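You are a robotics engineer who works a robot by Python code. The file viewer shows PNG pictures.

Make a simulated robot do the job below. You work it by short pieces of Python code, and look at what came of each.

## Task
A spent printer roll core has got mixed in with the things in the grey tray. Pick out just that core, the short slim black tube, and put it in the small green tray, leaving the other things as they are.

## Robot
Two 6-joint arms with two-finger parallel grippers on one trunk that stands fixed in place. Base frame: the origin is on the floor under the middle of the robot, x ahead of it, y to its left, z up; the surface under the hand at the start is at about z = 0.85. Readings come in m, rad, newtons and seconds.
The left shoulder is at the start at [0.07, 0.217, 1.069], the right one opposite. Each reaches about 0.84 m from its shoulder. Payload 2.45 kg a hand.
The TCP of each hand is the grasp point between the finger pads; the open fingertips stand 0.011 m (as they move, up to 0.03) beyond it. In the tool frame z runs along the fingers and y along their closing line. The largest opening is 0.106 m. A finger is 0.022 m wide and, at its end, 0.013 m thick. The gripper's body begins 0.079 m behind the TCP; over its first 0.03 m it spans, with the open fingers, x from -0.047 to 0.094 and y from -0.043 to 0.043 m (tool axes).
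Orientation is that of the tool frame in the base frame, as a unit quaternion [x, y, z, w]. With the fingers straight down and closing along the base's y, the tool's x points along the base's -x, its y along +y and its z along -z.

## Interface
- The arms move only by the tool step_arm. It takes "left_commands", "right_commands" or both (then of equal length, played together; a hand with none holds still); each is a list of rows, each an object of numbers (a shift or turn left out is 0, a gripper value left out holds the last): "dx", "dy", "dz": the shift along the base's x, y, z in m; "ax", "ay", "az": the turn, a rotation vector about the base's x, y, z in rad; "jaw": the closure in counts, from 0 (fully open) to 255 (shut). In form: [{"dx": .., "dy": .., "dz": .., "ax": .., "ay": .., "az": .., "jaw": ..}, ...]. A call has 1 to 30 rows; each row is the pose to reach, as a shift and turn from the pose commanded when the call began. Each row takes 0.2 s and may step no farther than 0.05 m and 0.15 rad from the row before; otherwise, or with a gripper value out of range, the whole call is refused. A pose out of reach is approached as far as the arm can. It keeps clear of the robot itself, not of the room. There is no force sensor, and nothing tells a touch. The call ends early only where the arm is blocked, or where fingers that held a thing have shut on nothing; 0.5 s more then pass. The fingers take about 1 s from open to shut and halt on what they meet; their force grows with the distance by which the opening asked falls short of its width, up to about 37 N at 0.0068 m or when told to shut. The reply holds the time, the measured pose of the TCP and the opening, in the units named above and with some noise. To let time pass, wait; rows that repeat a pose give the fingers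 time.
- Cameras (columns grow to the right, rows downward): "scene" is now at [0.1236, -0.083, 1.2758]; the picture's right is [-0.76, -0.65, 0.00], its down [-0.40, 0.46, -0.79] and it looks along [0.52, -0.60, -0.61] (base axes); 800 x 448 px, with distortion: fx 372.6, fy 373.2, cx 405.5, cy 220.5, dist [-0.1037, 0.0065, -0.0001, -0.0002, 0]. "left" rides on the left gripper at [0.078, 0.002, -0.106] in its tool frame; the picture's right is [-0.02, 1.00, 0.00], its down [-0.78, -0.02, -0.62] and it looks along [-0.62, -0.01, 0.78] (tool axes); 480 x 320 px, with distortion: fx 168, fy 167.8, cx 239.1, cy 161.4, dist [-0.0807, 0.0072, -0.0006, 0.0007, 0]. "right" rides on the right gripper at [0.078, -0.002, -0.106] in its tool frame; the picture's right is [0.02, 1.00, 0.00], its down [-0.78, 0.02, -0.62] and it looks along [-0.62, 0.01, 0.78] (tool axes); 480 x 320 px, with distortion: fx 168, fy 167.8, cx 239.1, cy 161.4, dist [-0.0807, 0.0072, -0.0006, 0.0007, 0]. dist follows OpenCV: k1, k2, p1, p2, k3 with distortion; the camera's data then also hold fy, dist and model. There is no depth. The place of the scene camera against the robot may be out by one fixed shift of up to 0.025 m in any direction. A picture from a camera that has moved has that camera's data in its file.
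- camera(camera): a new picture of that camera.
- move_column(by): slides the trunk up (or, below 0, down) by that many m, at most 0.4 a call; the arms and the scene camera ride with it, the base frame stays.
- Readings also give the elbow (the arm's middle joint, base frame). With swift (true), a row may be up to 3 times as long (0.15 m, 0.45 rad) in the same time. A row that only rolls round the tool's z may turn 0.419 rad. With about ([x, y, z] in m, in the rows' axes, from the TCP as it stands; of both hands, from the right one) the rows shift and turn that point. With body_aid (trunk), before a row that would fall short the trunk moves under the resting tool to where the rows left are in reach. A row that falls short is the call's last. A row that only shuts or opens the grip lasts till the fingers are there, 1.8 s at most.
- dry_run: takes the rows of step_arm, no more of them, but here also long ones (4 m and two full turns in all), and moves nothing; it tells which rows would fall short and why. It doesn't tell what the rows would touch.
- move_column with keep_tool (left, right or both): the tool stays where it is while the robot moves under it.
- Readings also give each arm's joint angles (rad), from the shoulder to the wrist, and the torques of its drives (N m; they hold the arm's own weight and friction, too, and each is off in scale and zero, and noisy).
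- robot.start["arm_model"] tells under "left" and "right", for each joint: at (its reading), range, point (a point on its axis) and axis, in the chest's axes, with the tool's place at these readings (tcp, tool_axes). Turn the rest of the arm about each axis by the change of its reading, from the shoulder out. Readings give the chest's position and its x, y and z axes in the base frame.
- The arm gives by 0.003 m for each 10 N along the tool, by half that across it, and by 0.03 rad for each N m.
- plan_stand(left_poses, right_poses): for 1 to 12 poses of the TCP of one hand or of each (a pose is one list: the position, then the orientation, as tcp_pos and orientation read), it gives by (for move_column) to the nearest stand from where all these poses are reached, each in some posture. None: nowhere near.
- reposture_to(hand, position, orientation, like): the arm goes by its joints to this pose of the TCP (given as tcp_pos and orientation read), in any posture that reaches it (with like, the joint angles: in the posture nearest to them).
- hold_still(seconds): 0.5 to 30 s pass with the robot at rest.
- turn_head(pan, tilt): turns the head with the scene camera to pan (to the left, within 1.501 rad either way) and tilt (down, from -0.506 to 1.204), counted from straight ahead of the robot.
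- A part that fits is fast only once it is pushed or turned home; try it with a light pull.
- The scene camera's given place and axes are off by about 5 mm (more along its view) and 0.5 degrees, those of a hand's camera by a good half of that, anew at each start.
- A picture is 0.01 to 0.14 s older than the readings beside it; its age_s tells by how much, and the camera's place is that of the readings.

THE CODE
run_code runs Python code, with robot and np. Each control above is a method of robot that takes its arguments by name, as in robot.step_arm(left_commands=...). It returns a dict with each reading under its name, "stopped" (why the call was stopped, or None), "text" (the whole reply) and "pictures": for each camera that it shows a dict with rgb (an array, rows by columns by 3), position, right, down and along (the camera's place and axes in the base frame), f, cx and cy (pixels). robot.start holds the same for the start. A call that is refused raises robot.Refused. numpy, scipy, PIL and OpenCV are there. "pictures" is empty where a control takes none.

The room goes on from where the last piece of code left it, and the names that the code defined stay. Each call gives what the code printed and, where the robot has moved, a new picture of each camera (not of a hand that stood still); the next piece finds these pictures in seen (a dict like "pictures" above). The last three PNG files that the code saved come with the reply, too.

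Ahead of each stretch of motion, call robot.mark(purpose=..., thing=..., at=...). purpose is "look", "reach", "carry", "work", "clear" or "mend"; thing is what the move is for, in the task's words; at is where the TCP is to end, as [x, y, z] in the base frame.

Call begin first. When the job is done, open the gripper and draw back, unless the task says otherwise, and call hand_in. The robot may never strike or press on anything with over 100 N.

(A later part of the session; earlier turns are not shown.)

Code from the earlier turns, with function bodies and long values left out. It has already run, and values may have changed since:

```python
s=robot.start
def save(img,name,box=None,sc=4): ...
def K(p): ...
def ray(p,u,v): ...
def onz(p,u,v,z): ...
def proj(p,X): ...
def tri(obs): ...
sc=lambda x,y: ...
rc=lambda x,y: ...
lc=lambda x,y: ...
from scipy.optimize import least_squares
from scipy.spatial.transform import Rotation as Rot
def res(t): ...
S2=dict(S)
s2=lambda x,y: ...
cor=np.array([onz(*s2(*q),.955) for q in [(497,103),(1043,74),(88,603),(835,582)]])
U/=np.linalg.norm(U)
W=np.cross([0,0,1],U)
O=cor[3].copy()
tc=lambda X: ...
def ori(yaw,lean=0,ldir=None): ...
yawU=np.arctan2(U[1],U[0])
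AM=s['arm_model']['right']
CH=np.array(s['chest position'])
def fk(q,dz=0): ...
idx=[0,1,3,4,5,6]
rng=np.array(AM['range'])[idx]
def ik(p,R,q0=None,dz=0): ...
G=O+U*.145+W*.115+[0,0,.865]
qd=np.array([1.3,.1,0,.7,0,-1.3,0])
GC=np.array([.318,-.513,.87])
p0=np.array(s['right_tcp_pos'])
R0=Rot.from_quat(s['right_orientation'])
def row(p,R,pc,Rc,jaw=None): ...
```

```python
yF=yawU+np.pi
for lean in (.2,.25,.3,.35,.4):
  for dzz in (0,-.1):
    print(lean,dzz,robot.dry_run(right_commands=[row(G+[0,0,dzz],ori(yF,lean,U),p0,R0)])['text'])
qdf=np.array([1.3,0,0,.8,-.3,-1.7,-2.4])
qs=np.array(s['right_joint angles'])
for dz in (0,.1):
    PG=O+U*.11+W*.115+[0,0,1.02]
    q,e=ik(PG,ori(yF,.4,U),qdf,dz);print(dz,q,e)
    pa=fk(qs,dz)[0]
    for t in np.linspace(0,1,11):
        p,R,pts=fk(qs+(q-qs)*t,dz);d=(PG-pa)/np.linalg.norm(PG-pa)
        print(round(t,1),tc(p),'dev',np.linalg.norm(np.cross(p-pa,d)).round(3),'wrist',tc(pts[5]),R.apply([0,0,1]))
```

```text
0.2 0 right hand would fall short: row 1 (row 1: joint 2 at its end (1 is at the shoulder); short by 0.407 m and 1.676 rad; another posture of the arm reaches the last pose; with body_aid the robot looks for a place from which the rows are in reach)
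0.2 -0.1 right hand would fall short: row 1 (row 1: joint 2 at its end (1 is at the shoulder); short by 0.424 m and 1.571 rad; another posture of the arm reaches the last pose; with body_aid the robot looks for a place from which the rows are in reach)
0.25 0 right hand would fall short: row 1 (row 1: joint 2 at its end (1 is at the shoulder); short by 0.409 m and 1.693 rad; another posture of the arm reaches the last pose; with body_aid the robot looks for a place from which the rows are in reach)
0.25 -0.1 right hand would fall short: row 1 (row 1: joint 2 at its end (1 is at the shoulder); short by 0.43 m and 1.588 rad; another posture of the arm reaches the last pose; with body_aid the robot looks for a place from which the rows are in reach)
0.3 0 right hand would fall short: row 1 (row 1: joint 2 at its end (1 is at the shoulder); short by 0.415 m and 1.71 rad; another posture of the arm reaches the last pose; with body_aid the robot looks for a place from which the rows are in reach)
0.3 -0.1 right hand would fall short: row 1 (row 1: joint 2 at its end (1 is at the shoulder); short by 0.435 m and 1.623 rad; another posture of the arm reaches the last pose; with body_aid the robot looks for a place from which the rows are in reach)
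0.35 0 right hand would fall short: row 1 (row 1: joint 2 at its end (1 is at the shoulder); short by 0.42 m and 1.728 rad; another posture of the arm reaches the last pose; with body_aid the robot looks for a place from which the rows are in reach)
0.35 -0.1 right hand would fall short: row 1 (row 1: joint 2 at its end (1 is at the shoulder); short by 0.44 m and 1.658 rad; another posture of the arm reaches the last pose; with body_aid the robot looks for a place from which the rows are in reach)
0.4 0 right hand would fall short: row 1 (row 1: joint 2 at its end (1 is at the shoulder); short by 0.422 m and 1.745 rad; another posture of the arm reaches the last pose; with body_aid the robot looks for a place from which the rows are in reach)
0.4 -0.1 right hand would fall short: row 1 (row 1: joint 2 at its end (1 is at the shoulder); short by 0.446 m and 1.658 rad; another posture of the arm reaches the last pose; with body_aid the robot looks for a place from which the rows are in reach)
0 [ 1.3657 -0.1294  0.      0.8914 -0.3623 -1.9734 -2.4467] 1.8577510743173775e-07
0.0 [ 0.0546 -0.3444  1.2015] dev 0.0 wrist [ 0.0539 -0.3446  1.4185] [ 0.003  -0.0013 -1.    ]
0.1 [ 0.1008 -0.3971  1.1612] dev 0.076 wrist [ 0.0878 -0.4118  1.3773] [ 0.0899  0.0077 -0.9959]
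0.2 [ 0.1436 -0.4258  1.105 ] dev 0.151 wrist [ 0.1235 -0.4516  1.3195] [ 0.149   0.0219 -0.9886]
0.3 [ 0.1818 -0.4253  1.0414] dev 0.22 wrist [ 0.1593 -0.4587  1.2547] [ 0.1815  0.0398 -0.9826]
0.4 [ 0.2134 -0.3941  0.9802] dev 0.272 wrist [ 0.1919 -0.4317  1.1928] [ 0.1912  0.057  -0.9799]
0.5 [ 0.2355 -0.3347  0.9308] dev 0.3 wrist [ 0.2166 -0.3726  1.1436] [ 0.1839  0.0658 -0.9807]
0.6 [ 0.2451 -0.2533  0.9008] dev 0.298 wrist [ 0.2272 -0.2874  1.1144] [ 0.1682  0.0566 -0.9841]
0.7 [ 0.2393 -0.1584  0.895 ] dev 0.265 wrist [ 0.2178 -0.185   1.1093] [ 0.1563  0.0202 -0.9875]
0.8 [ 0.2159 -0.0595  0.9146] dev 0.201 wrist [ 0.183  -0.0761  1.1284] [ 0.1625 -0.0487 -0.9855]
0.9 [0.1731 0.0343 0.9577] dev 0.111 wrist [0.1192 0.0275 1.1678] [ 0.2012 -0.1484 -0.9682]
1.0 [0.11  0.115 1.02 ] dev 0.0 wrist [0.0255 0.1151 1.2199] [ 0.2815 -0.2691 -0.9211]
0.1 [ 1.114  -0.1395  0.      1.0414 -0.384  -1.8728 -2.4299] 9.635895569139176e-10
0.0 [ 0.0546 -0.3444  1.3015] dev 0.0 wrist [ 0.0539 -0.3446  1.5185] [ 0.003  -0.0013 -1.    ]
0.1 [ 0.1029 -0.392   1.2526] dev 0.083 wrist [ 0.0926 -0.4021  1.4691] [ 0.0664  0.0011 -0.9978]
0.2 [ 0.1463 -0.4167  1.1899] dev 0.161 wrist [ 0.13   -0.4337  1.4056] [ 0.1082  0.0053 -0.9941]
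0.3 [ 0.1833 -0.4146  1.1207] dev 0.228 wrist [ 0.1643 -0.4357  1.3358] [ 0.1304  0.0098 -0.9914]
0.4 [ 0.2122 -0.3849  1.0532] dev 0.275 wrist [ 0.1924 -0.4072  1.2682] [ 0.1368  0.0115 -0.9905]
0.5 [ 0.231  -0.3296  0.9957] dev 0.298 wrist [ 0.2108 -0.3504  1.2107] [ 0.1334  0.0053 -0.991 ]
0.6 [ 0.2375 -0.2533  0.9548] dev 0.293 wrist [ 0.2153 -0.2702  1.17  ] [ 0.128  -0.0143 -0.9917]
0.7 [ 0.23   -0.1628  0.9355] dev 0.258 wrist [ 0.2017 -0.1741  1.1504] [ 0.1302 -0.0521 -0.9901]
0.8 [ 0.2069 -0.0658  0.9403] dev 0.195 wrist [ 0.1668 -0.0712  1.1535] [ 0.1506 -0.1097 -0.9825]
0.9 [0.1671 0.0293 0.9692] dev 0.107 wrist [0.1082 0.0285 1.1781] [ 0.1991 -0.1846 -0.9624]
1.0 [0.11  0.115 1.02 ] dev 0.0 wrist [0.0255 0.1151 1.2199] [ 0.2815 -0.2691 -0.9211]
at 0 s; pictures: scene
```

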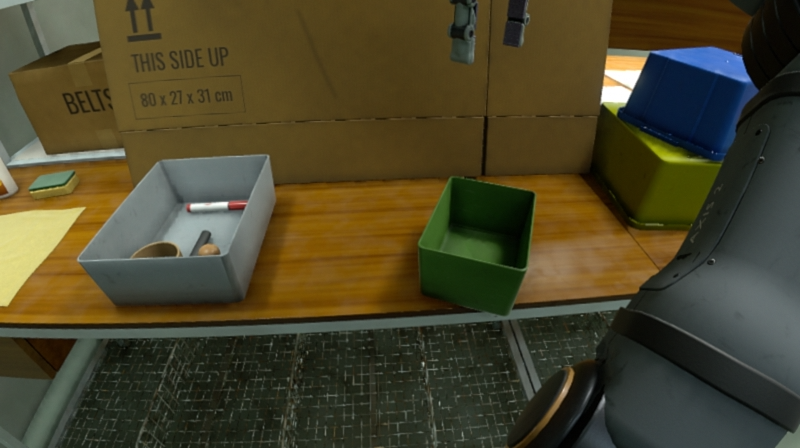

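```python
dz=.1
q1,e=ik(p0,R0,qs,dz);print(q1,e)
PG=O+U*.115+W*.115+[0,0,1.02];RG=ori(yF,.35,U)
qPG,e=ik(PG,RG,qdf,dz);print(PG,qPG,e)
def jpath(qa,qb,dz,n=11):
    ps=np.array([fk(qa+(qb-qa)*t,dz)[0] for t in np.linspace(0,1,n)])
    d=ps[-1]-ps[0];d/=np.linalg.norm(d)
    return ps,np.linalg.norm(np.cross(ps-ps[0],d),axis=1).max()
out=[]
for x,y in [(.45,-.44),(.48,-.42),(.5,-.44),(.52,-.40),(.55,-.37),(.58,-.33),(.5,-.35),(.55,-.3),(.6,-.27)]:
  for z in (1.08,1.12,1.16):
    for lean in (.25,.4):
        fr=(x-.3365)/(PG[0]-.3365)
        Rm=ori(yF*fr,lean,[.95,-.3,0])
        q,e=ik([x,y,z],Rm,np.array([.4,.8,0,1.7,.7,-1.8,-1.5]),dz)
        if e>1e-3 or q[1]>1.45: continue
        ps,dev=jpath(q1,q,dz)
        print(x,y,z,lean,q,'dev %.3f minz %.3f maxu %.3f len %.3f'%(dev,ps[:,2].min(),max(tc(p)[0] for p in ps),np.linalg.norm(np.diff(ps,axis=0),axis=1).sum()+np.linalg.norm(PG-ps[-1])))
```

```text
[ 0.4554  1.9252  0.      1.6423  1.9564 -2.0071  0.0738] 0.003649942048228404
[ 0.6957 -0.2105  1.02  ] [ 1.1636 -0.1129  0.      0.9595 -0.3229 -1.8767 -2.4167] 2.0262156621932886e-10
0.45 -0.44 1.08 0.25 [ 0.5521  1.2491  0.      1.9077  1.2958 -1.9976 -0.4433] dev 0.023 minz 1.080 maxu 0.096 len 0.525
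0.48 -0.42 1.08 0.4 [ 0.5686  1.1309  0.      1.9776  1.1176 -1.9563 -0.6244] dev 0.034 minz 1.080 maxu 0.105 len 0.525
0.5 -0.44 1.08 0.4 [ 0.6399  1.0277  0.      1.8671  0.9934 -2.0008 -0.8803] dev 0.038 minz 1.080 maxu 0.132 len 0.536
at 0 s; pictures: none, as the robot has not moved
```

```python
from scipy.spatial.transform import Slerp
for x,y in [(.48,-.42),(.52,-.39),(.55,-.36),(.58,-.33)]:
  for z in (1.04,1.06):
    for lean in (.35,.45):
        fr=(x-.3365)/(PG[0]-.3365)
        Rm=ori(yF*(fr+.1),lean,[.95,-.3,0])
        q,e=ik([x,y,z],Rm,np.array([.4,.8,0,1.7,.7,-1.8,-1.5]),dz)
        if e>1e-3 or q[1]>1.45: continue
        ps,dev=jpath(qs,q,dz)
        sl=Slerp([0,1],Rot.concatenate([Rm,RG]));qq=q;m=[]
        for t in np.linspace(0,1,8):
            qq,e=ik(np.array([x,y,z])*(1-t)+PG*t,sl(t),qq,dz);m.append(qq[5])
        print(x,y,z,lean,q,'dev %.3f minz %.3f maxu %.3f len %.3f'%(dev,ps[:,2].min(),max(tc(p)[0] for p in ps),np.linalg.norm(np.diff(ps,axis=0),axis=1).sum()+np.linalg.norm(PG-ps[-1])),round(min(m),3))
GU=np.array([.37,-.929,0]);yG=np.arctan2(GU[1],GU[0])+np.pi
for d2 in (.2,.25,.3,.35,.39):
  for z in (.87,.93,1.0):
    q,e=ik([.322,-.508,z],ori(yG,.35,GU),np.array([-.3,1.0,0,1.7,.9,-1.5,-1.5]),d2);print(d2,z,q,round(e,4))
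```

```text
0.48 -0.42 1.04 0.35 [ 0.4511  1.1535  0.      1.9735  1.1274 -1.8769 -0.853 ] dev 0.084 minz 1.040 maxu 0.112 len 0.668 -2.007
0.48 -0.42 1.06 0.35 [ 0.5411  1.0956  0.      1.9554  1.0961 -1.9733 -0.879 ] dev 0.090 minz 1.060 maxu 0.111 len 0.663 -2.007
0.48 -0.42 1.06 0.45 [ 0.3486  1.4122  0.      2.0418  1.2755 -1.6284 -0.7553] dev 0.071 minz 1.060 maxu 0.114 len 0.639 -2.007
0.52 -0.39 1.04 0.45 [ 0.5697  0.8115  0.      1.9657  0.7577 -2.0071 -1.2295] dev 0.122 minz 1.033 maxu 0.128 len 0.695 -2.007
0.2 0.87 [-0.6814  1.5705  0.      1.9652  0.8722 -1.1483 -1.2377] 0.034
0.2 0.93 [-0.496   1.5705  0.      2.0067  0.9883 -1.394  -1.3158] 0.0561
0.2 1.0 [-0.2608  1.5705  0.      2.0259  1.122  -1.6491 -1.4077] 0.0726
0.25 0.87 [-0.8206  1.5705  0.      1.9151  0.7782 -0.9324 -1.1712] 0.0096
0.25 0.93 [-0.6517  1.5705  0.      1.9737  0.8914 -1.1907 -1.2507] 0.0382
0.25 1.0 [-0.4307  1.5704  0.      2.0154  1.0271 -1.4705 -1.3419] 0.0618
0.3 0.87 [-0.5915  1.0758  0.      1.8009  0.5668 -1.0808 -1.5394] 0.0
0.3 0.93 [-0.7941  1.5705  0.      1.9259  0.7967 -0.9755 -1.1847] 0.0149
0.3 1.0 [-0.5908  1.5705  0.      1.9888  0.93   -1.274  -1.2768] 0.046
0.35 0.87 [-0.4583  0.8131  0.      1.6355  0.4136 -1.0736 -1.7308] 0.0
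0.35 0.93 [-0.6303  1.1547  0.      1.8309  0.607  -1.0622 -1.481 ] 0.0
0.35 1.0 [-0.739   1.5705  0.      1.9465  0.8341 -1.0623 -1.2114] 0.0249
0.39 0.87 [-0.3713  0.6754  0.      1.4816  0.3253 -1.0107 -1.8301] 0.0
0.39 0.93 [-0.5051  0.901   0.      1.7049  0.4677 -1.0898 -1.6671] 0.0
0.39 1.0 [-0.8462  1.5705  0.      1.904   0.76   -0.8896 -1.1576] 0.004
at 0 s; pictures: none, as the robot has not moved
```

```python
dz=.12
qPG,e=ik(PG,RG,qdf,dz);print(qPG,ik(G,RG,qdf,dz),ik(G+U*.015,RG,qdf,dz))
for x,y in [(.52,-.39),(.55,-.36),(.58,-.33),(.61,-.29),(.64,-.25)]:
  for z in (1.04,1.06):
    for lean in (.45,.55,.65):
        fr=(x-.3365)/(PG[0]-.3365)
        Rm=ori(yF*min(1,fr+.2),lean,[.95,-.3,0])
        q,e=ik([x,y,z],Rm,np.array([.4,.8,0,1.7,.7,-1.8,-1.5]),dz)
        if e>1e-3 or q[1]>1.45: continue
        ps,dev=jpath(qs,q,dz)
        sl=Slerp([0,1],Rot.concatenate([Rm,RG]));qq=q;m=[]
        for t in np.linspace(0,1,8):
            qq,e=ik(np.array([x,y,z])*(1-t)+PG*t,sl(t),qq,dz);m.append(qq[5])
        print(x,y,z,lean,q,'dev %.3f minz %.3f maxu %.3f len %.3f'%(dev,ps[:,2].min(),max(tc(p)[0] for p in ps),np.linalg.norm(np.diff(ps,axis=0),axis=1).sum()+np.linalg.norm(PG-ps[-1])),round(min(m),3))
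for d2 in (.3,.35,.39):
  for z,lean in ((.865,.35),(.93,.2),(1.0,0),(1.0,.1),(1.0,.2),(1.0,.35)):
    q,e=ik([.332,-.524,z],ori(yG,lean,GU),np.array([-.3,1.0,0,1.7,.9,-1.5,-1.5]),d2);print(d2,z,lean,q,round(e,4))
```

```text
[ 1.1218 -0.1137  0.      0.973  -0.3245 -1.8489 -2.4107] (array([ 1.0323, -0.0638,  0.    ,  0.649 , -0.2866, -1.4426, -2.3254]), np.float64(1.3223159605884551e-13)) (array([ 1.1279, -0.0436,  0.    ,  0.4728, -0.273 , -1.3611, -2.3167]), np.float64(1.979182147186653e-13))
0.52 -0.39 1.04 0.45 [ 0.5052  0.8274  0.      1.9767  0.7593 -1.9506 -1.4531] dev 0.120 minz 1.035 maxu 0.128 len 0.703 -2.007
0.52 -0.39 1.04 0.55 [ 0.4055  0.9412  0.      2.0581  0.8009 -1.7964 -1.3686] dev 0.114 minz 1.035 maxu 0.129 len 0.696 -2.007
0.52 -0.39 1.04 0.65 [ 0.2865  1.0965  0.      2.1325  0.8365 -1.6058 -1.2543] dev 0.109 minz 1.035 maxu 0.133 len 0.689 -2.007
0.52 -0.39 1.06 0.45 [ 0.5697  0.8114  0.      1.9658  0.7577 -2.0071 -1.4674] dev 0.122 minz 1.053 maxu 0.128 len 0.697 -2.007
0.52 -0.39 1.06 0.55 [ 0.4757  0.918   0.      2.048   0.8014 -1.8622 -1.3885] dev 0.117 minz 1.052 maxu 0.128 len 0.689 -2.007
0.52 -0.39 1.06 0.65 [ 0.3607  1.0692  0.      2.1249  0.8462 -1.6762 -1.2807] dev 0.111 minz 1.053 maxu 0.130 len 0.681 -2.007
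0.55 -0.36 1.04 0.55 [ 0.5441  0.5957  0.      1.9836  0.4758 -1.959  -1.7498] dev 0.149 minz 1.023 maxu 0.141 len 0.726 -2.007
0.55 -0.36 1.04 0.65 [ 0.4626  0.6502  0.      2.0601  0.4781 -1.8484 -1.6979] dev 0.147 minz 1.019 maxu 0.141 len 0.723 -1.988
0.55 -0.36 1.06 0.55 [ 0.6024  0.589   0.      1.9749  0.4786 -2.0071 -1.7612] dev 0.151 minz 1.038 maxu 0.141 len 0.721 -2.007
0.55 -0.36 1.06 0.65 [ 0.5246  0.6405  0.      2.0527  0.4827 -1.9031 -1.7124] dev 0.148 minz 1.035 maxu 0.140 len 0.718 -2.007
0.58 -0.33 1.04 0.55 [ 0.6349  0.3632  0.      1.8916  0.223  -1.9907 -2.0774] dev 0.178 minz 1.010 maxu 0.157 len 0.753 -2.007
0.58 -0.33 1.04 0.65 [ 0.5626  0.3811  0.      1.9703  0.2087 -1.9004 -2.055 ] dev 0.177 minz 1.006 maxu 0.157 len 0.752 -1.951
0.58 -0.33 1.06 0.65 [ 0.6187  0.3767  0.      1.963   0.2086 -1.9487 -2.0669] dev 0.179 minz 1.022 maxu 0.157 len 0.749 -1.98
0.61 -0.29 1.04 0.55 [ 0.7103  0.1543  0.      1.7867 -0.0065 -1.9674 -2.3598] dev 0.210 minz 0.995 maxu 0.174 len 0.784 -1.967
0.61 -0.29 1.04 0.65 [ 0.6412  0.1481  0.      1.8674 -0.0368 -1.8828 -2.3596] dev 0.209 minz 0.989 maxu 0.173 len 0.784 -1.908
0.61 -0.29 1.06 0.55 [ 0.7608  0.1526  0.      1.7774 -0.0102 -2.0071 -2.3688] dev 0.212 minz 1.008 maxu 0.175 len 0.785 -2.007
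0.61 -0.29 1.06 0.65 [ 0.6931  0.1466  0.      1.8603 -0.0392 -1.9266 -2.3695] dev 0.211 minz 1.003 maxu 0.174 len 0.784 -1.934
0.64 -0.25 1.04 0.45 [ 0.8495  0.0161  0.      1.5621 -0.1268 -1.978  -2.4642] dev 0.240 minz 0.983 maxu 0.192 len 0.819 -1.978
0.64 -0.25 1.04 0.55 [ 0.7808 -0.0015  0.      1.6561 -0.1687 -1.9053 -2.4767] dev 0.240 minz 0.978 maxu 0.191 len 0.817 -1.907
0.64 -0.25 1.04 0.65 [ 0.7113 -0.0214  0.      1.7399 -0.2111 -1.8207 -2.4889] dev 0.240 minz 0.972 maxu 0.190 len 0.817 -1.87
0.64 -0.25 1.06 0.55 [ 0.8289 -0.0014  0.      1.6464 -0.171  -1.9431 -2.4835] dev 0.241 minz 0.992 maxu 0.192 len 0.821 -1.943
0.64 -0.25 1.06 0.65 [ 0.7598 -0.0212  0.      1.7328 -0.2131 -1.8614 -2.4969] dev 0.241 minz 0.986 maxu 0.191 len 0.821 -1.883
0.3 0.865 0.35 [-0.5256  1.0329  0.      1.7237  0.5776 -1.0782 -1.6282] 0.0
0.3 0.93 0.2 [-0.7262  1.5705  0.      1.768   1.1417 -0.9014 -1.5206] 0.0141
0.3 1.0 0 [-0.4881  1.5705  0.      1.6245  1.5568 -1.2135 -1.895 ] 0.0362
0.3 1.0 0.1 [-0.4965  1.5705  0.      1.7068  1.4023 -1.2063 -1.7489] 0.0411
0.3 1.0 0.2 [-0.5166  1.5705  0.      1.7936  1.2346 -1.2105 -1.5908] 0.0438
0.3 1.0 0.35 [-0.5702  1.5705  0.      1.919   0.9723 -1.2385 -1.3531] 0.0436
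0.35 0.865 0.35 [-0.3997  0.8002  0.      1.5547  0.4325 -1.0543 -1.7941] 0.0
0.35 0.93 0.2 [-0.5468  1.186   0.      1.6898  0.8982 -1.0343 -1.7126] 0.0
0.35 1.0 0 [-0.6359  1.5705  0.      1.6283  1.5365 -0.9949 -1.8831] 0.0171
0.35 1.0 0.1 [-0.6468  1.5705  0.      1.7011  1.36   -0.9855 -1.7187] 0.0216
0.35 1.0 0.2 [-0.6679  1.5705  0.      1.7769  1.1697 -0.991  -1.5422] 0.0238
0.35 1.0 0.35 [-0.7187  1.5705  0.      1.8842  0.8819 -1.0266 -1.2837] 0.0225
0.39 0.865 0.35 [-0.3114  0.672   0.      1.3953  0.3476 -0.9856 -1.8867] 0.0
0.39 0.93 0.2 [-0.4143  0.9514  0.      1.5664  0.744  -1.0892 -1.8627] 0.0
0.39 1.0 0 [-0.6146  1.4193  0.      1.6203  1.3858 -0.9662 -1.8905] 0.0
0.39 1.0 0.1 [-0.7621  1.5705  0.      1.694   1.3192 -0.8065 -1.6873] 0.0017
0.39 1.0 0.2 [-0.7825  1.5705  0.      1.7582  1.1124 -0.8131 -1.4973] 0.0034
0.39 1.0 0.35 [-0.8269  1.5705  0.      1.8482  0.8097 -0.8553 -1.226 ] 0.0015
at 0 s; pictures: none, as the robot has not moved
```

```python
GW=np.cross([0,0,1],GU);GC=np.array([.318,-.513,0])
def boxd(X,c,a,ha,hb,top):
    b=np.cross([0,0,1],a);d=X-c
    return np.linalg.norm(np.maximum(0,np.c_[abs(d@a)-ha,abs(d@b)-hb,X[:,2]-top]),axis=1).min()
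def clear(q,dz):
    pts=fk(q,dz)[2];t=np.linspace(0,1,12)[:,None]
    X=np.vstack([pts[i]*(1-t)+pts[j]*t for i,j in ((1,3),(3,4),(4,5))])
    return np.array([boxd(X,GC,GU,.1,.075,.958),boxd(X,O+U*.147+W*.112,U,.147,.114,.956)])
for dz in (.12,.15):
  for M,lean in [((.55,-.36,1.04),.62),((.55,-.36,1.06),.62),((.58,-.34,1.05),.62),((.60,-.35,1.05),.62),((.62,-.35,1.04),.55)]:
    Rm=ori(yF*.85,lean,[.95,-.3,0])
    q,e=ik(M,Rm,np.array([.4,.8,0,1.7,.7,-1.8,-1.5]),dz)
    ps,dev=jpath(qs,q,dz)
    print(dz,M,q,round(e,4),'dev %.3f minz %.3f maxu %.3f'%(dev,ps[:,2].min(),max(tc(p)[0] for p in ps)),np.min([clear(qs+(q-qs)*t,dz) for t in np.linspace(0,1,21)],0),fk(q,dz)[2][3])
  q,e=ik(G,RG,qdf,dz);print('G',q,e,clear(q,dz))
q,e=ik([.332,-.524,.865],ori(yG,.35,GU),np.array([-.3,1.0,0,1.7,.9,-1.5,-1.5]),.39);print(clear(q,.39))
```

```text
0.12 (0.55, -0.36, 1.04) [ 0.4876  0.6331  0.      2.038   0.4786 -1.8828 -1.8466] 0.0 dev 0.147 minz 1.020 maxu 0.140 [0.0586 0.2816] [ 0.209  -0.3924  0.9905]
0.12 (0.55, -0.36, 1.06) [ 0.5492  0.6232  0.      2.0298  0.4811 -1.9368 -1.8609] 0.0 dev 0.149 minz 1.036 maxu 0.140 [0.0622 0.2885] [ 0.2218 -0.39    0.998 ]
0.12 (0.58, -0.34, 1.05) [ 0.6083  0.4203  0.      1.9356  0.2624 -1.9364 -1.9853] 0.0 dev 0.173 minz 1.019 maxu 0.158 [0.0637 0.2437] [ 0.25   -0.3378  0.9826]
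0.12 (0.6, -0.35, 1.05) [ 0.6539  0.4115  0.      1.8428  0.2481 -1.8922 -2.0198] 0.0 dev 0.176 minz 1.020 maxu 0.175 [0.0669 0.2379] [ 0.2598 -0.3354  0.9902]
0.12 (0.62, -0.35, 1.04) [ 0.7302  0.3558  0.      1.6984  0.2015 -1.8963 -2.0707] 0.0 dev 0.186 minz 1.012 maxu 0.191 [0.0717 0.2207] [ 0.2785 -0.32    1.0006]
G [ 1.0323 -0.0638  0.      0.649  -0.2866 -1.4426 -2.3254] 1.3223159605884551e-13 [0.2206 0.0999]
0.15 (0.55, -0.36, 1.04) [ 0.4008  0.6384  0.      2.0423  0.4637 -1.8025 -1.8328] 0.0 dev 0.145 minz 1.026 maxu 0.143 [0.0778 0.2883] [ 0.191  -0.3937  1.0101]
0.15 (0.55, -0.36, 1.06) [ 0.4578  0.6362  0.      2.0405  0.475  -1.8559 -1.841 ] 0.0 dev 0.146 minz 1.042 maxu 0.141 [0.0799 0.2978] [ 0.2028 -0.3932  1.017 ]
0.15 (0.58, -0.34, 1.05) [ 0.5268  0.4252  0.      1.9429  0.2598 -1.8632 -1.9699] 0.0 dev 0.170 minz 1.025 maxu 0.158 [0.0823 0.2543] [ 0.2324 -0.3391  0.9992]
0.15 (0.6, -0.35, 1.05) [ 0.5763  0.4157  0.      1.8501  0.248  -1.8226 -2.0046] 0.0 dev 0.173 minz 1.027 maxu 0.175 [0.0853 0.2481] [ 0.2436 -0.3366  1.0065]
0.15 (0.62, -0.35, 1.04) [ 0.6584  0.3586  0.      1.7052  0.2048 -1.832  -2.0576] 0.0 dev 0.183 minz 1.020 maxu 0.191 [0.0914 0.2313] [ 0.2643 -0.3208  1.0164]
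G [ 1.0393 -0.062   0.      0.5435 -0.29   -1.3477 -2.2982] 2.7701378965814473e-09 [0.235  0.1114]
[0.1108 0.3487]
at 0 s; pictures: none, as the robot has not moved
```

```python
robot.mark(purpose="look",thing="room above the trays",at=list(p0))
r=robot.turn_head(pan=-0.7,tilt=0.0);print(r['text'])
```

```text
clock: 1.4
left_tcp_pos: [0.4027, 0.3367, 1.0543]
left_orientation: [-0.001, 1.0, 0.002, -0.001]
left_grip_width: 0.1061
left_joint angles: [0.066, 2.553, 0.0, 1.913, 2.538, -1.354, 0.192]
left_joint torques: [8.4, 4.38, -0.66, -6.63, 0.03, -0.06, 0.0]
left_elbow: [0.0837, 0.3808, 1.3194]
right_tcp_pos: [0.3372, -0.5023, 1.2013]
right_orientation: [0.0, 1.0, 0.0, 0.0]
right_grip_width: 0.106
right_joint angles: [0.227, 2.349, 0.0, 1.339, 2.295, -1.957, -0.178]
right_joint torques: [5.62, 14.31, -0.22, -4.17, 0.13, -0.13, 0.03]
right_elbow: [0.0505, -0.4285, 1.2788]
trunk travel left (down, up): [-0.541, 0.399]
chest position: [0.0021, -0.0001, 1.0676]
chest axes: [[1.0, 0.0, -0.0017], [0.0, 1.0, 0.0005], [0.0017, -0.0005, 1.0]]
head pan, tilt: [-0.7, 0.0]
at 1 s; pictures: scene
```

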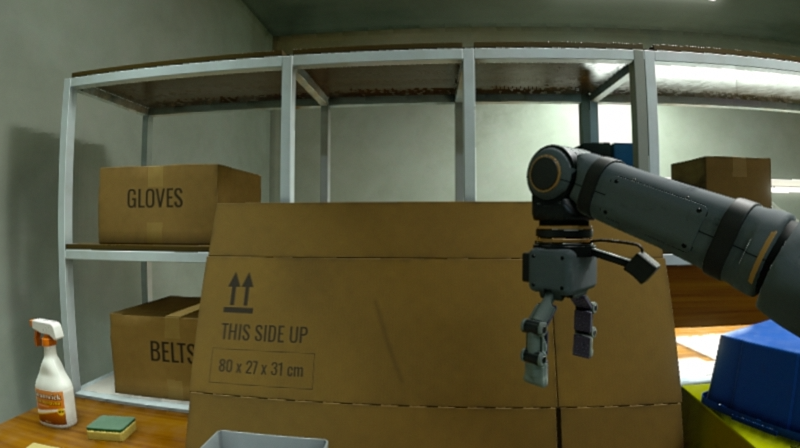

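```python
for dz in (.22,.25):
  for M,lean in [((.55,-.36,1.08),.45),((.58,-.33,1.08),.45),((.60,-.32,1.08),.45),((.58,-.33,1.07),.4)]:
    Rm=ori(yF*.85,lean,[.9,-.43,0])
    q,e=ik(M,Rm,np.array([.4,.8,0,1.7,.7,-1.8,-1.5]),dz)
    ps,dev=jpath(qs,q,dz)
    print(dz,M,q,round(e,4),'dev %.3f minz %.3f maxu %.3f'%(dev,ps[:,2].min(),max(tc(p)[0] for p in ps)),np.min([clear(qs+(q-qs)*t,dz) for t in np.linspace(0,1,21)],0))
robot.mark(purpose="reach",thing="printer roll core",at=[float(v) for v in PG])
robot.turn_head(pan=-0.6,tilt=0.88)
r=robot.move_column(by=0.25);print(r['text'])
```

```text
0.22 (0.55, -0.36, 1.08) [ 0.4796  0.4876  0.      1.9046  0.3228 -1.9581 -1.9698] 0.0 dev 0.155 minz 1.072 maxu 0.149 [0.1377 0.3034]
0.22 (0.58, -0.33, 1.08) [ 0.5705  0.2943  0.      1.8044  0.1106 -1.9615 -2.0656] 0.0 dev 0.183 minz 1.063 maxu 0.165 [0.143  0.2645]
0.22 (0.6, -0.32, 1.08) [ 0.6245  0.2284  0.      1.7215  0.0373 -1.9329 -2.0962] 0.0 dev 0.196 minz 1.059 maxu 0.177 [0.1464 0.2508]
0.22 (0.58, -0.33, 1.07) [ 0.5816  0.295   0.      1.7606  0.1303 -1.975  -2.0649] 0.0 dev 0.183 minz 1.057 maxu 0.166 [0.144  0.2613]
0.25 (0.55, -0.36, 1.08) [ 0.41    0.481   0.      1.8959  0.308  -1.8823 -1.9642] 0.0 dev 0.154 minz 1.075 maxu 0.151 [0.1586 0.3133]
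0.25 (0.58, -0.33, 1.08) [ 0.5053  0.291   0.      1.7957  0.1067 -1.8889 -2.0552] 0.0 dev 0.182 minz 1.069 maxu 0.167 [0.1635 0.2774]
0.25 (0.6, -0.32, 1.08) [ 0.5622  0.226   0.      1.7129  0.0366 -1.8631 -2.0846] 0.0 dev 0.195 minz 1.066 maxu 0.179 [0.1678 0.2642]
0.25 (0.58, -0.33, 1.07) [ 0.5189  0.2912  0.      1.7503  0.1263 -1.903  -2.0564] 0.0 dev 0.182 minz 1.061 maxu 0.168 [0.1646 0.2736]
clock: 6.6
left_tcp_pos: [0.4019, 0.3366, 1.3033]
left_orientation: [-0.001, 1.0, 0.001, -0.001]
left_grip_width: 0.1061
left_joint angles: [0.07, 2.546, 0.0, 1.918, 2.532, -1.354, 0.197]
left_joint torques: [7.86, 4.74, -0.43, -6.64, 0.09, 0.0, -0.04]
left_elbow: [0.0812, 0.384, 1.5679]
right_tcp_pos: [0.3374, -0.5029, 1.4497]
right_orientation: [0.0, 1.0, 0.0, 0.0]
right_grip_width: 0.106
right_joint angles: [0.229, 2.347, 0.0, 1.344, 2.293, -1.955, -0.175]
right_joint torques: [5.29, 14.87, -0.36, -4.6, 0.17, -0.21, -0.03]
right_elbow: [0.0541, -0.4303, 1.5289]
trunk travel left (down, up): [-0.791, 0.149]
chest position: [0.0015, -0.0016, 1.3198]
chest axes: [[1.0, 0.0, -0.0018], [0.0, 1.0, 0.0005], [0.0018, -0.0005, 1.0]]
head pan, tilt: [-0.602, 0.88]
at 7 s; pictures: scene, right, left
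```

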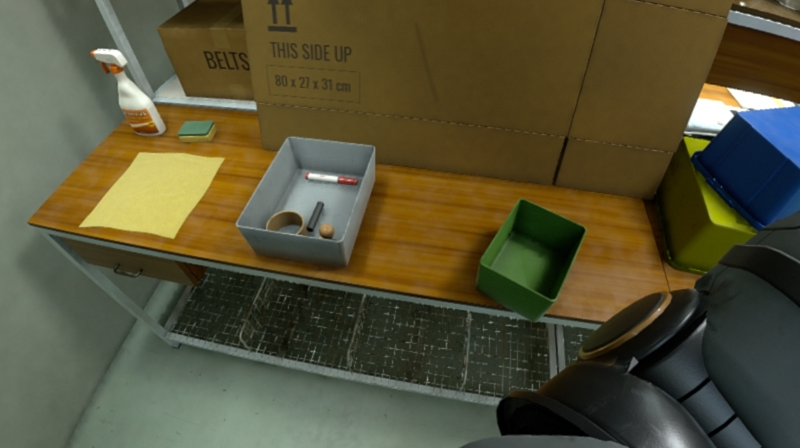

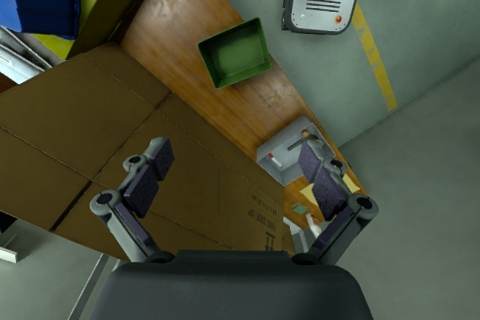

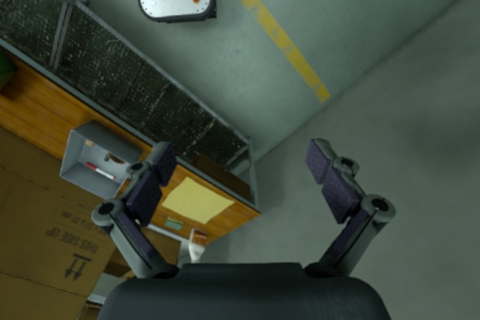

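```python
P1=dict(seen)
ims=[robot.camera(camera='scene')['pictures']['scene']['rgb'].astype(float) for _ in range(4)]
av=np.mean(ims,0).astype(np.uint8)
save(av,'a.png',(230,130,390,275),7)
save(P1['right']['rgb'],'b.png',(245,105,335,195),10)
S3=dict(P1['scene']);S3['position']=S3['position']+np.array([-0.0077,-0.0188,0.0193])
for q in [(288,137),(375,146),(236,224),(342,242)]: print(tc(onz(S3,*q,.955)))
for q in [(321,203),(310,229),(327,231)]: print(tc(onz(S3,*q,.863)))
for q in [(521,199),(586,229),(553,301),(479,261)]: print(onz(S3,*q,.957))
```

```text
[0.2854 0.2228 0.955 ]
[0.2834 0.002  0.955 ]
[0.0051 0.2273 0.955 ]
[-0.0026  0.0037  0.955 ]
[0.1646 0.1147 0.863 ]
[0.0841 0.1155 0.863 ]
[0.0849 0.0754 0.863 ]
[ 0.4192 -0.5698  0.957 ]
[ 0.2874 -0.6206  0.957 ]
[ 0.2194 -0.4445  0.957 ]
[ 0.3539 -0.394   0.957 ]
at 7 s; pictures: a.png, b.png
```

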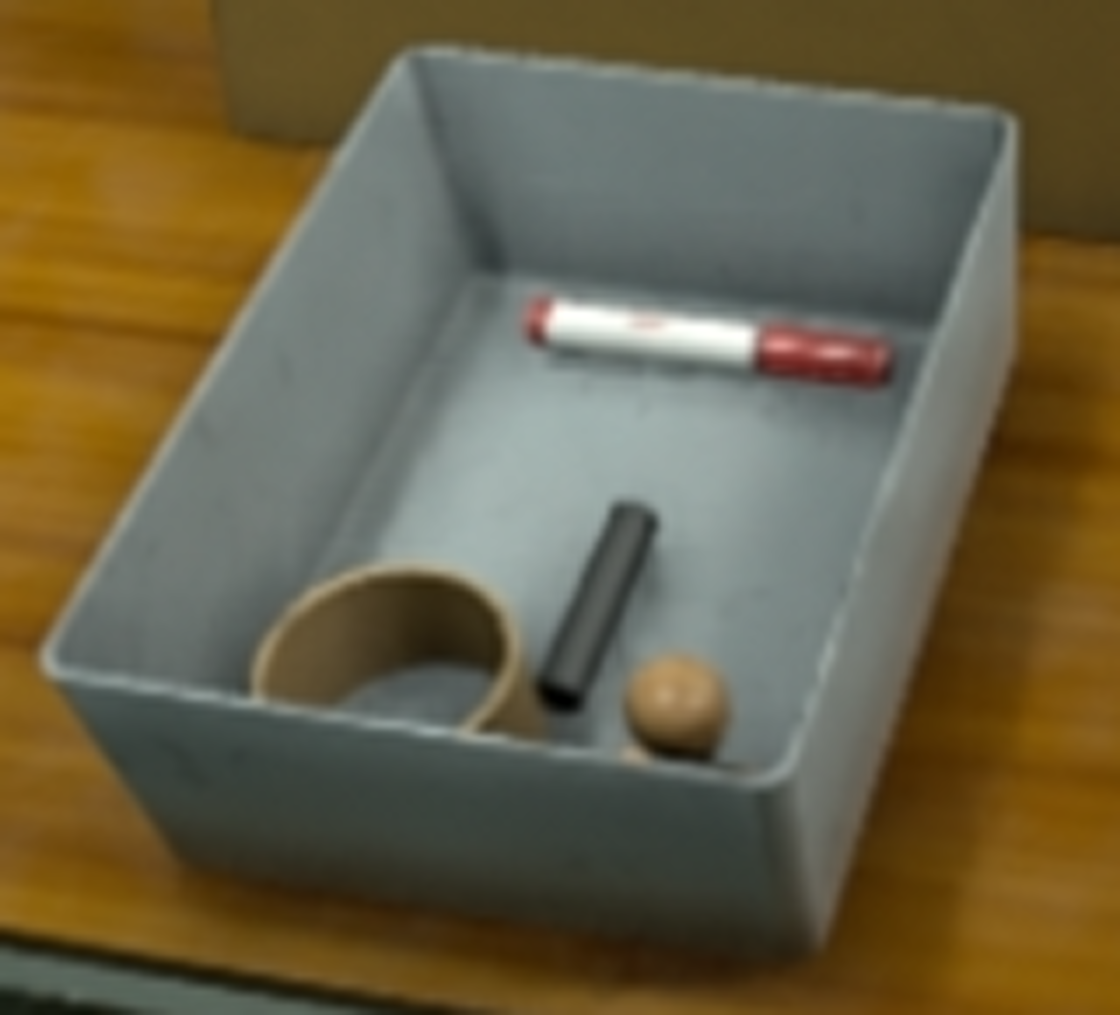

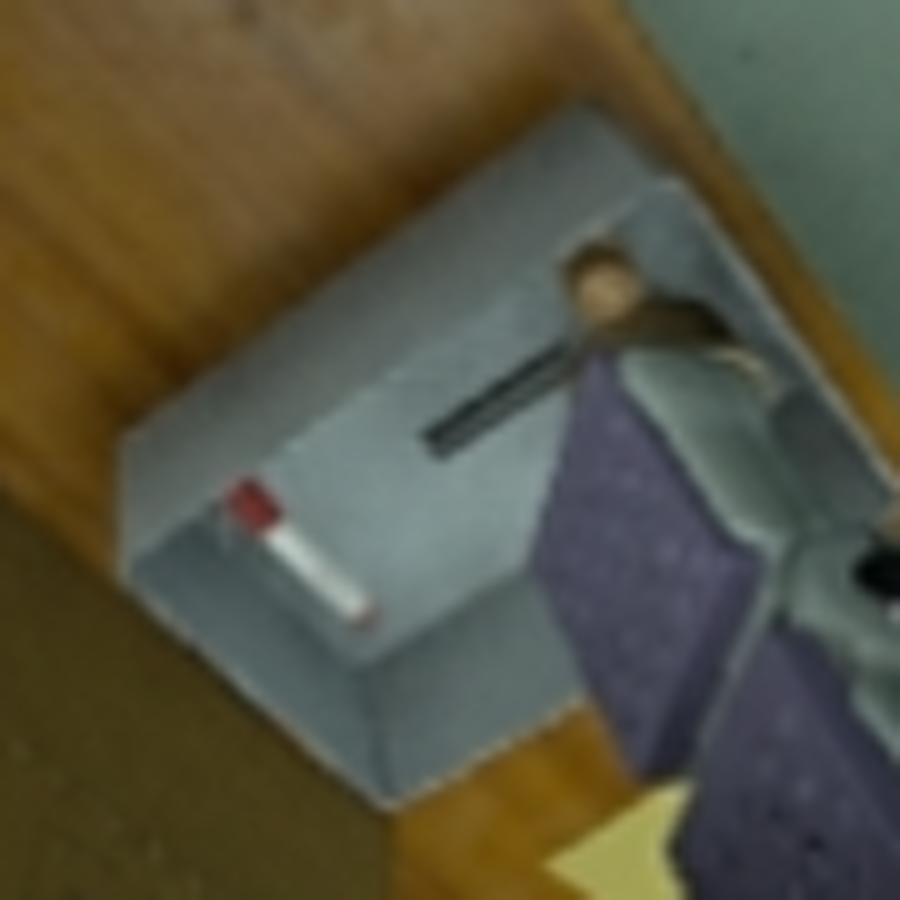

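```python
M=[.56,-.35,1.08];Rm=ori(yF*.85,.45,[.9,-.43,0])
qM,e=ik(M,Rm,np.array([.4,.8,0,1.7,.7,-1.8,-1.5]),.25);print(qM,e,jpath(qs,qM,.25)[1])
robot.mark(purpose="reach",thing="printer roll core",at=[float(v) for v in PG])
r=robot.reposture_to(hand='right',position=M,orientation=[float(v) for v in Rm.as_quat()],like=[float(v) for v in qM]);print(r['text'])
```

```text
[ 0.4437  0.4115  0.      1.8645  0.235  -1.8907 -2.    ] 3.4875735504951446e-09 0.16317018300883063
clock: 11.2
left_tcp_pos: [0.4008, 0.337, 1.3034]
left_orientation: [-0.001, 1.0, 0.001, -0.001]
left_grip_width: 0.1061
left_joint angles: [0.073, 2.546, 0.0, 1.918, 2.532, -1.356, 0.197]
left_joint torques: [8.5, 4.61, -0.54, -6.63, 0.04, -0.02, -0.03]
left_elbow: [0.0817, 0.3807, 1.5645]
right_tcp_pos: [0.5582, -0.35, 1.0808]
right_orientation: [0.826, -0.518, 0.222, -0.024]
right_grip_width: 0.106
right_joint angles: [0.438, 0.419, 0.0, 1.88, 0.241, -1.897, -1.991]
right_joint torques: [14.09, 6.11, -0.32, 6.6, -0.1, 0.42, -0.01]
right_elbow: [0.211, -0.3372, 1.087]
trunk travel left (down, up): [-0.791, 0.149]
chest position: [0.0026, 0.0001, 1.3178]
chest axes: [[1.0, 0.0, -0.0024], [0.0, 1.0, -0.0001], [0.0024, 0.0001, 1.0]]
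head pan, tilt: [-0.602, 0.88]
at 11 s; pictures: scene, right
```

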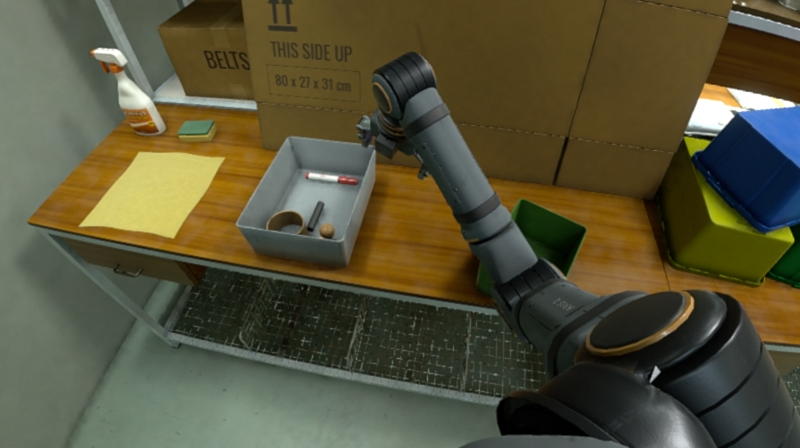

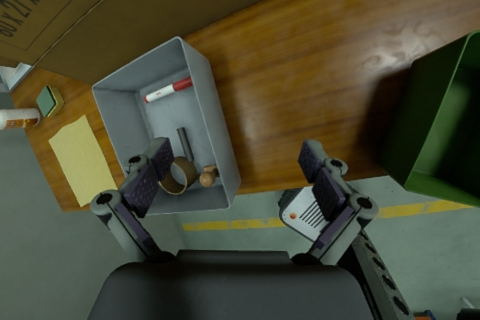

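```python
P2=dict(seen)
def avg(cam,n=4):
    ps=[robot.camera(camera=cam)['pictures'][cam] for _ in range(n)]
    p=dict(ps[-1]);p['rgb']=np.mean([x['rgb'].astype(float) for x in ps],0).astype(np.uint8)
    for k in ('position','right','down','along'): p[k]=np.mean([x[k] for x in ps],0)
    return p
H2=avg('right');print(H2['position'],P2['right']['position'],H2['along'],P2['right']['along'])
save(H2['rgb'],'a.png',(130,100,250,220),9)
```

```text
[ 0.5483 -0.3973  1.2004] [ 0.5483 -0.3973  1.2004] [ 0.069   0.3843 -0.9206] [ 0.069   0.3843 -0.9206]
at 11 s; pictures: a.png
```

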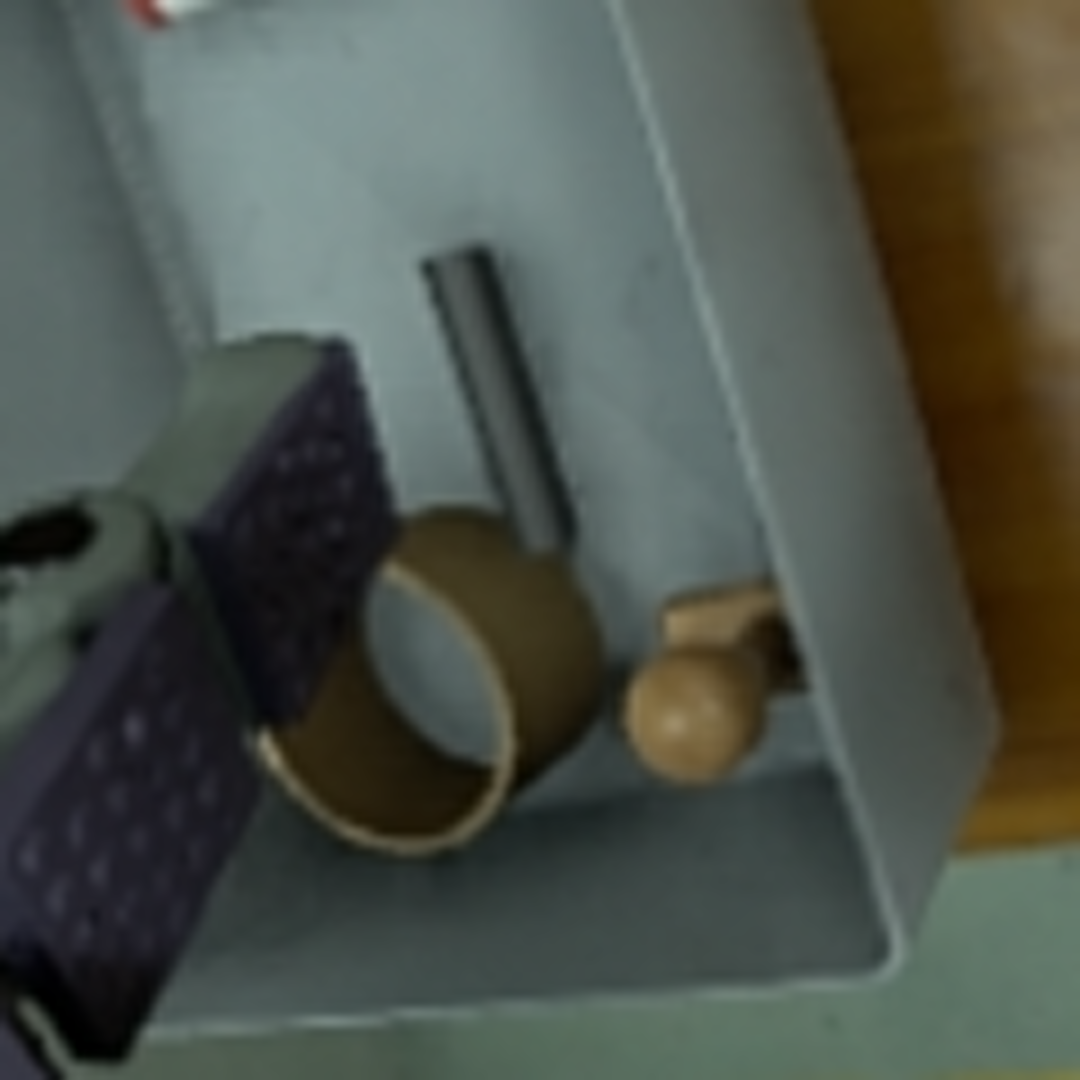

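```python
h2=lambda x,y:(H2,130+(x+.5)/9-.5,100+(y+.5)/9-.5)
s3=lambda x,y:(S3,230+(x+.5)/7-.5,130+(y+.5)/7-.5)
for n,ob in [('far',[h2(455,255),s3(636,518),s2(735,468)]),('near',[h2(545,550),s3(561,694)]),('knob',[h2(692,716),s3(677,705),s2(747,568)]),('corner',[h2(897,968),s3(778,780)])]:
    X,e=tri(ob);print(n,X,tc(X),e,tc(onz(*ob[0],.862)))
for z in (.89,.9,.91):
    print(z,[tc(onz(*h2(*q),z))[:2] for q in [(390,568),(507,740),(400,850),(262,740)]],[tc(onz(*s3(*q),z))[:2] for q in [(410,568),(517,655),(258,680)]])
for dzz in (.25,):
  for z in (1.02,1.0,.99):
    print(z,ik(O+U*.135+W*.115+[0,0,z],RG,qdf,dzz))
for dzz in (.12,.14,.16): print(ik(O+U*.135+W*.115+[0,0,.87],RG,qdf,dzz))
```

```text
far [ 0.7302 -0.2463  0.8638] [0.1646 0.113  0.8638] [np.float64(0.0008), np.float64(0.0033), np.float64(0.0028)] [0.1649 0.1133 0.862 ]
near [ 0.6752 -0.1887  0.8626] [0.0851 0.1166 0.8626] [np.float64(0.0), np.float64(0.0)] [0.085  0.1171 0.862 ]
knob [ 0.6067 -0.2084  0.9171] [0.0492 0.0551 0.9171] [np.float64(0.0009), np.float64(0.0022), np.float64(0.0027)] [0.032  0.0907 0.862 ]
corner [ 0.539  -0.2092  0.9531] [0.0008 0.0077 0.9531] [np.float64(0.0004), np.float64(0.0004)] [-0.0496  0.056   0.862 ]
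0.89 [array([0.0942, 0.144 ]), array([0.0434, 0.1283]), array([0.0179, 0.1758]), array([0.0563, 0.2075])] [array([0.1071, 0.1701]), array([0.0779, 0.1231]), array([0.0548, 0.2017])]
0.9 [array([0.0956, 0.1354]), array([0.0464, 0.1202]), array([0.0218, 0.1662]), array([0.0589, 0.1969])] [array([0.0992, 0.1646]), array([0.0705, 0.1183]), array([0.0477, 0.1956])]
0.91 [array([0.097 , 0.1268]), array([0.0494, 0.1122]), array([0.0256, 0.1566]), array([0.0615, 0.1863])] [array([0.0912, 0.159 ]), array([0.063 , 0.1135]), array([0.0406, 0.1896])]
1.02 (array([ 0.9993, -0.0795,  0.    ,  0.7859, -0.2971, -1.5451, -2.3455]), np.float64(1.3061259208772733e-12))
1.0 (array([ 0.987 , -0.0783,  0.    ,  0.7463, -0.2978, -1.495 , -2.3317]), np.float64(6.6556418690614345e-12))
0.99 (array([ 0.983 , -0.0777,  0.    ,  0.7225, -0.2982, -1.4683, -2.3242]), np.float64(4.295464278360291e-10))
(array([ 0.987 , -0.0783,  0.    ,  0.7463, -0.2978, -1.495 , -2.3317]), np.float64(6.4934643452013885e-12))
(array([ 0.9809, -0.077 ,  0.    ,  0.6955, -0.2988, -1.4403, -2.3162]), np.float64(8.224520590069594e-09))
(array([ 0.983 , -0.0755,  0.    ,  0.6299, -0.3006, -1.3794, -2.2983]), np.float64(1.2374871517967711e-11))
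at 11 s; pictures: none, as the robot has not moved
```

```python
from scipy.interpolate import CubicSpline, PchipInterpolator
cur_p=np.array(M);cur_R=Rm
def ease(n): 
    t=np.arange(1,n+1)/n;return t*t*(3-2*t)
def line(p,R,n,jaw=None,jaw0=None):
    sl=Slerp([0,1],Rot.concatenate([cur_R,R]))
    return [row(cur_p+(np.array(p)-cur_p)*t,sl(t),cur_p,cur_R,None if jaw is None else (jaw if jaw0 is None else round(jaw0+(jaw-jaw0)*t))) for t in ease(n)]
TA=np.array([.7302-.6752,-.2463+.1887,0]);TA/=np.linalg.norm(TA)
RG=ori(np.arctan2(TA[1],TA[0])+np.pi,.28,TA)
PG=O+U*.131+W*.1145+[0,0,1.03]
print(ik(PG,RG,qdf,.25),ik(PG-[0,0,.142],RG,qdf,.15))
rows=line(PG,RG,8,150,0)
d=robot.dry_run(right_commands=rows);print(d['text'])
if 'short' not in d['text'].split('\n')[0] or 'no row' in d['text']:
    robot.mark(purpose="reach",thing="printer roll core",at=[float(v) for v in PG])
    r=robot.step_arm(right_commands=rows);print(r['text']);cur_p=PG.copy();cur_R=RG
print(PG,RG.as_quat())
```

```text
(array([ 1.0658, -0.0672,  0.    ,  0.71  , -0.2439, -1.5927, -2.3052]), np.float64(1.6125178847349168e-11)) (array([ 1.0475, -0.0653,  0.    ,  0.6138, -0.2446, -1.481 , -2.2797]), np.float64(8.07119117679392e-13))
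every row is in reach
clock: 13.4
left_tcp_pos: [0.4014, 0.3383, 1.3026]
left_orientation: [-0.001, 1.0, 0.001, -0.001]
left_grip_width: 0.1061
left_joint angles: [0.079, 2.545, 0.0, 1.922, 2.531, -1.358, 0.199]
left_joint torques: [7.87, 4.62, -0.48, -6.82, 0.14, -0.04, -0.07]
left_elbow: [0.0815, 0.384, 1.5661]
right_tcp_pos: [0.7089, -0.2213, 1.0287]
right_orientation: [0.91, -0.391, 0.127, 0.057]
right_grip_width: 0.0437
right_joint angles: [1.059, -0.07, 0.0, 0.731, -0.25, -1.607, -2.306]
right_joint torques: [21.59, -0.02, -0.31, 8.84, -0.07, 0.28, -0.02]
right_elbow: [0.3426, -0.1953, 1.1974]
right joints allow a turn about the tool's z of: [5.236, -0.698]
trunk travel left (down, up): [-0.791, 0.149]
chest position: [0.0049, 0.0019, 1.3188]
chest axes: [[1.0, 0.0, -0.0032], [0.0, 1.0, -0.0007], [0.0032, 0.0007, 1.0]]
head pan, tilt: [-0.602, 0.88]
[ 0.7069 -0.222   1.03  ] [-0.9104  0.3895 -0.1283 -0.0549]
at 13 s; pictures: scene, right
```

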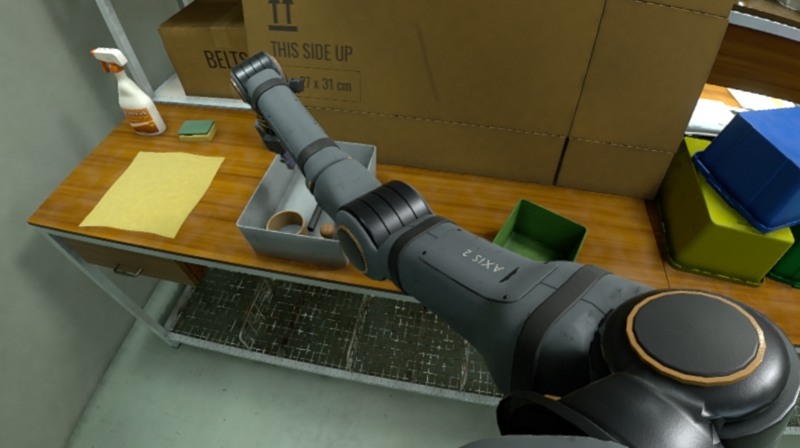

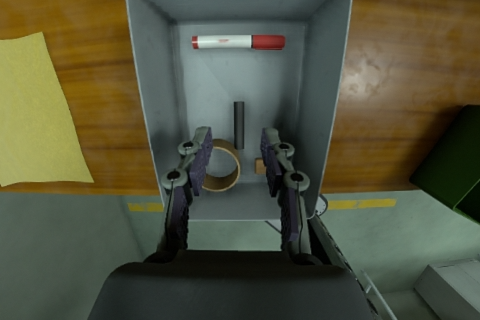

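```python
H3=avg('right');r3=r
save(H3['rgb'],'a.png',(180,90,300,210),9)
robot.mark(purpose="reach",thing="printer roll core",at=[.707,-.222,.888])
r=robot.move_column(by=-0.10);print(r['text']);r4=r
H4=avg('right');save(H4['rgb'],'b.png',(170,30,310,190),7)
```

```text
clock: 15.3
left_tcp_pos: [0.4022, 0.338, 1.2036]
left_orientation: [-0.001, 1.0, 0.001, -0.001]
left_grip_width: 0.1061
left_joint angles: [0.079, 2.548, 0.0, 1.918, 2.532, -1.36, 0.197]
left_joint torques: [7.86, 4.0, -0.57, -6.43, -0.02, 0.1, 0.02]
left_elbow: [0.0792, 0.384, 1.4672]
right_tcp_pos: [0.7079, -0.2211, 0.9308]
right_orientation: [0.91, -0.391, 0.127, 0.056]
right_grip_width: 0.0437
right_joint angles: [1.056, -0.07, 0.0, 0.737, -0.248, -1.609, -2.306]
right_joint torques: [22.38, 0.13, -0.44, 8.59, -0.1, 0.27, 0.0]
right_elbow: [0.344, -0.1986, 1.0979]
trunk travel left (down, up): [-0.691, 0.249]
chest position: [0.0024, 0.0008, 1.2178]
chest axes: [[1.0, 0.0, -0.0029], [0.0, 1.0, -0.0007], [0.0029, 0.0007, 1.0]]
head pan, tilt: [-0.602, 0.88]
at 15 s; pictures: scene, right, left, a.png, b.png
```

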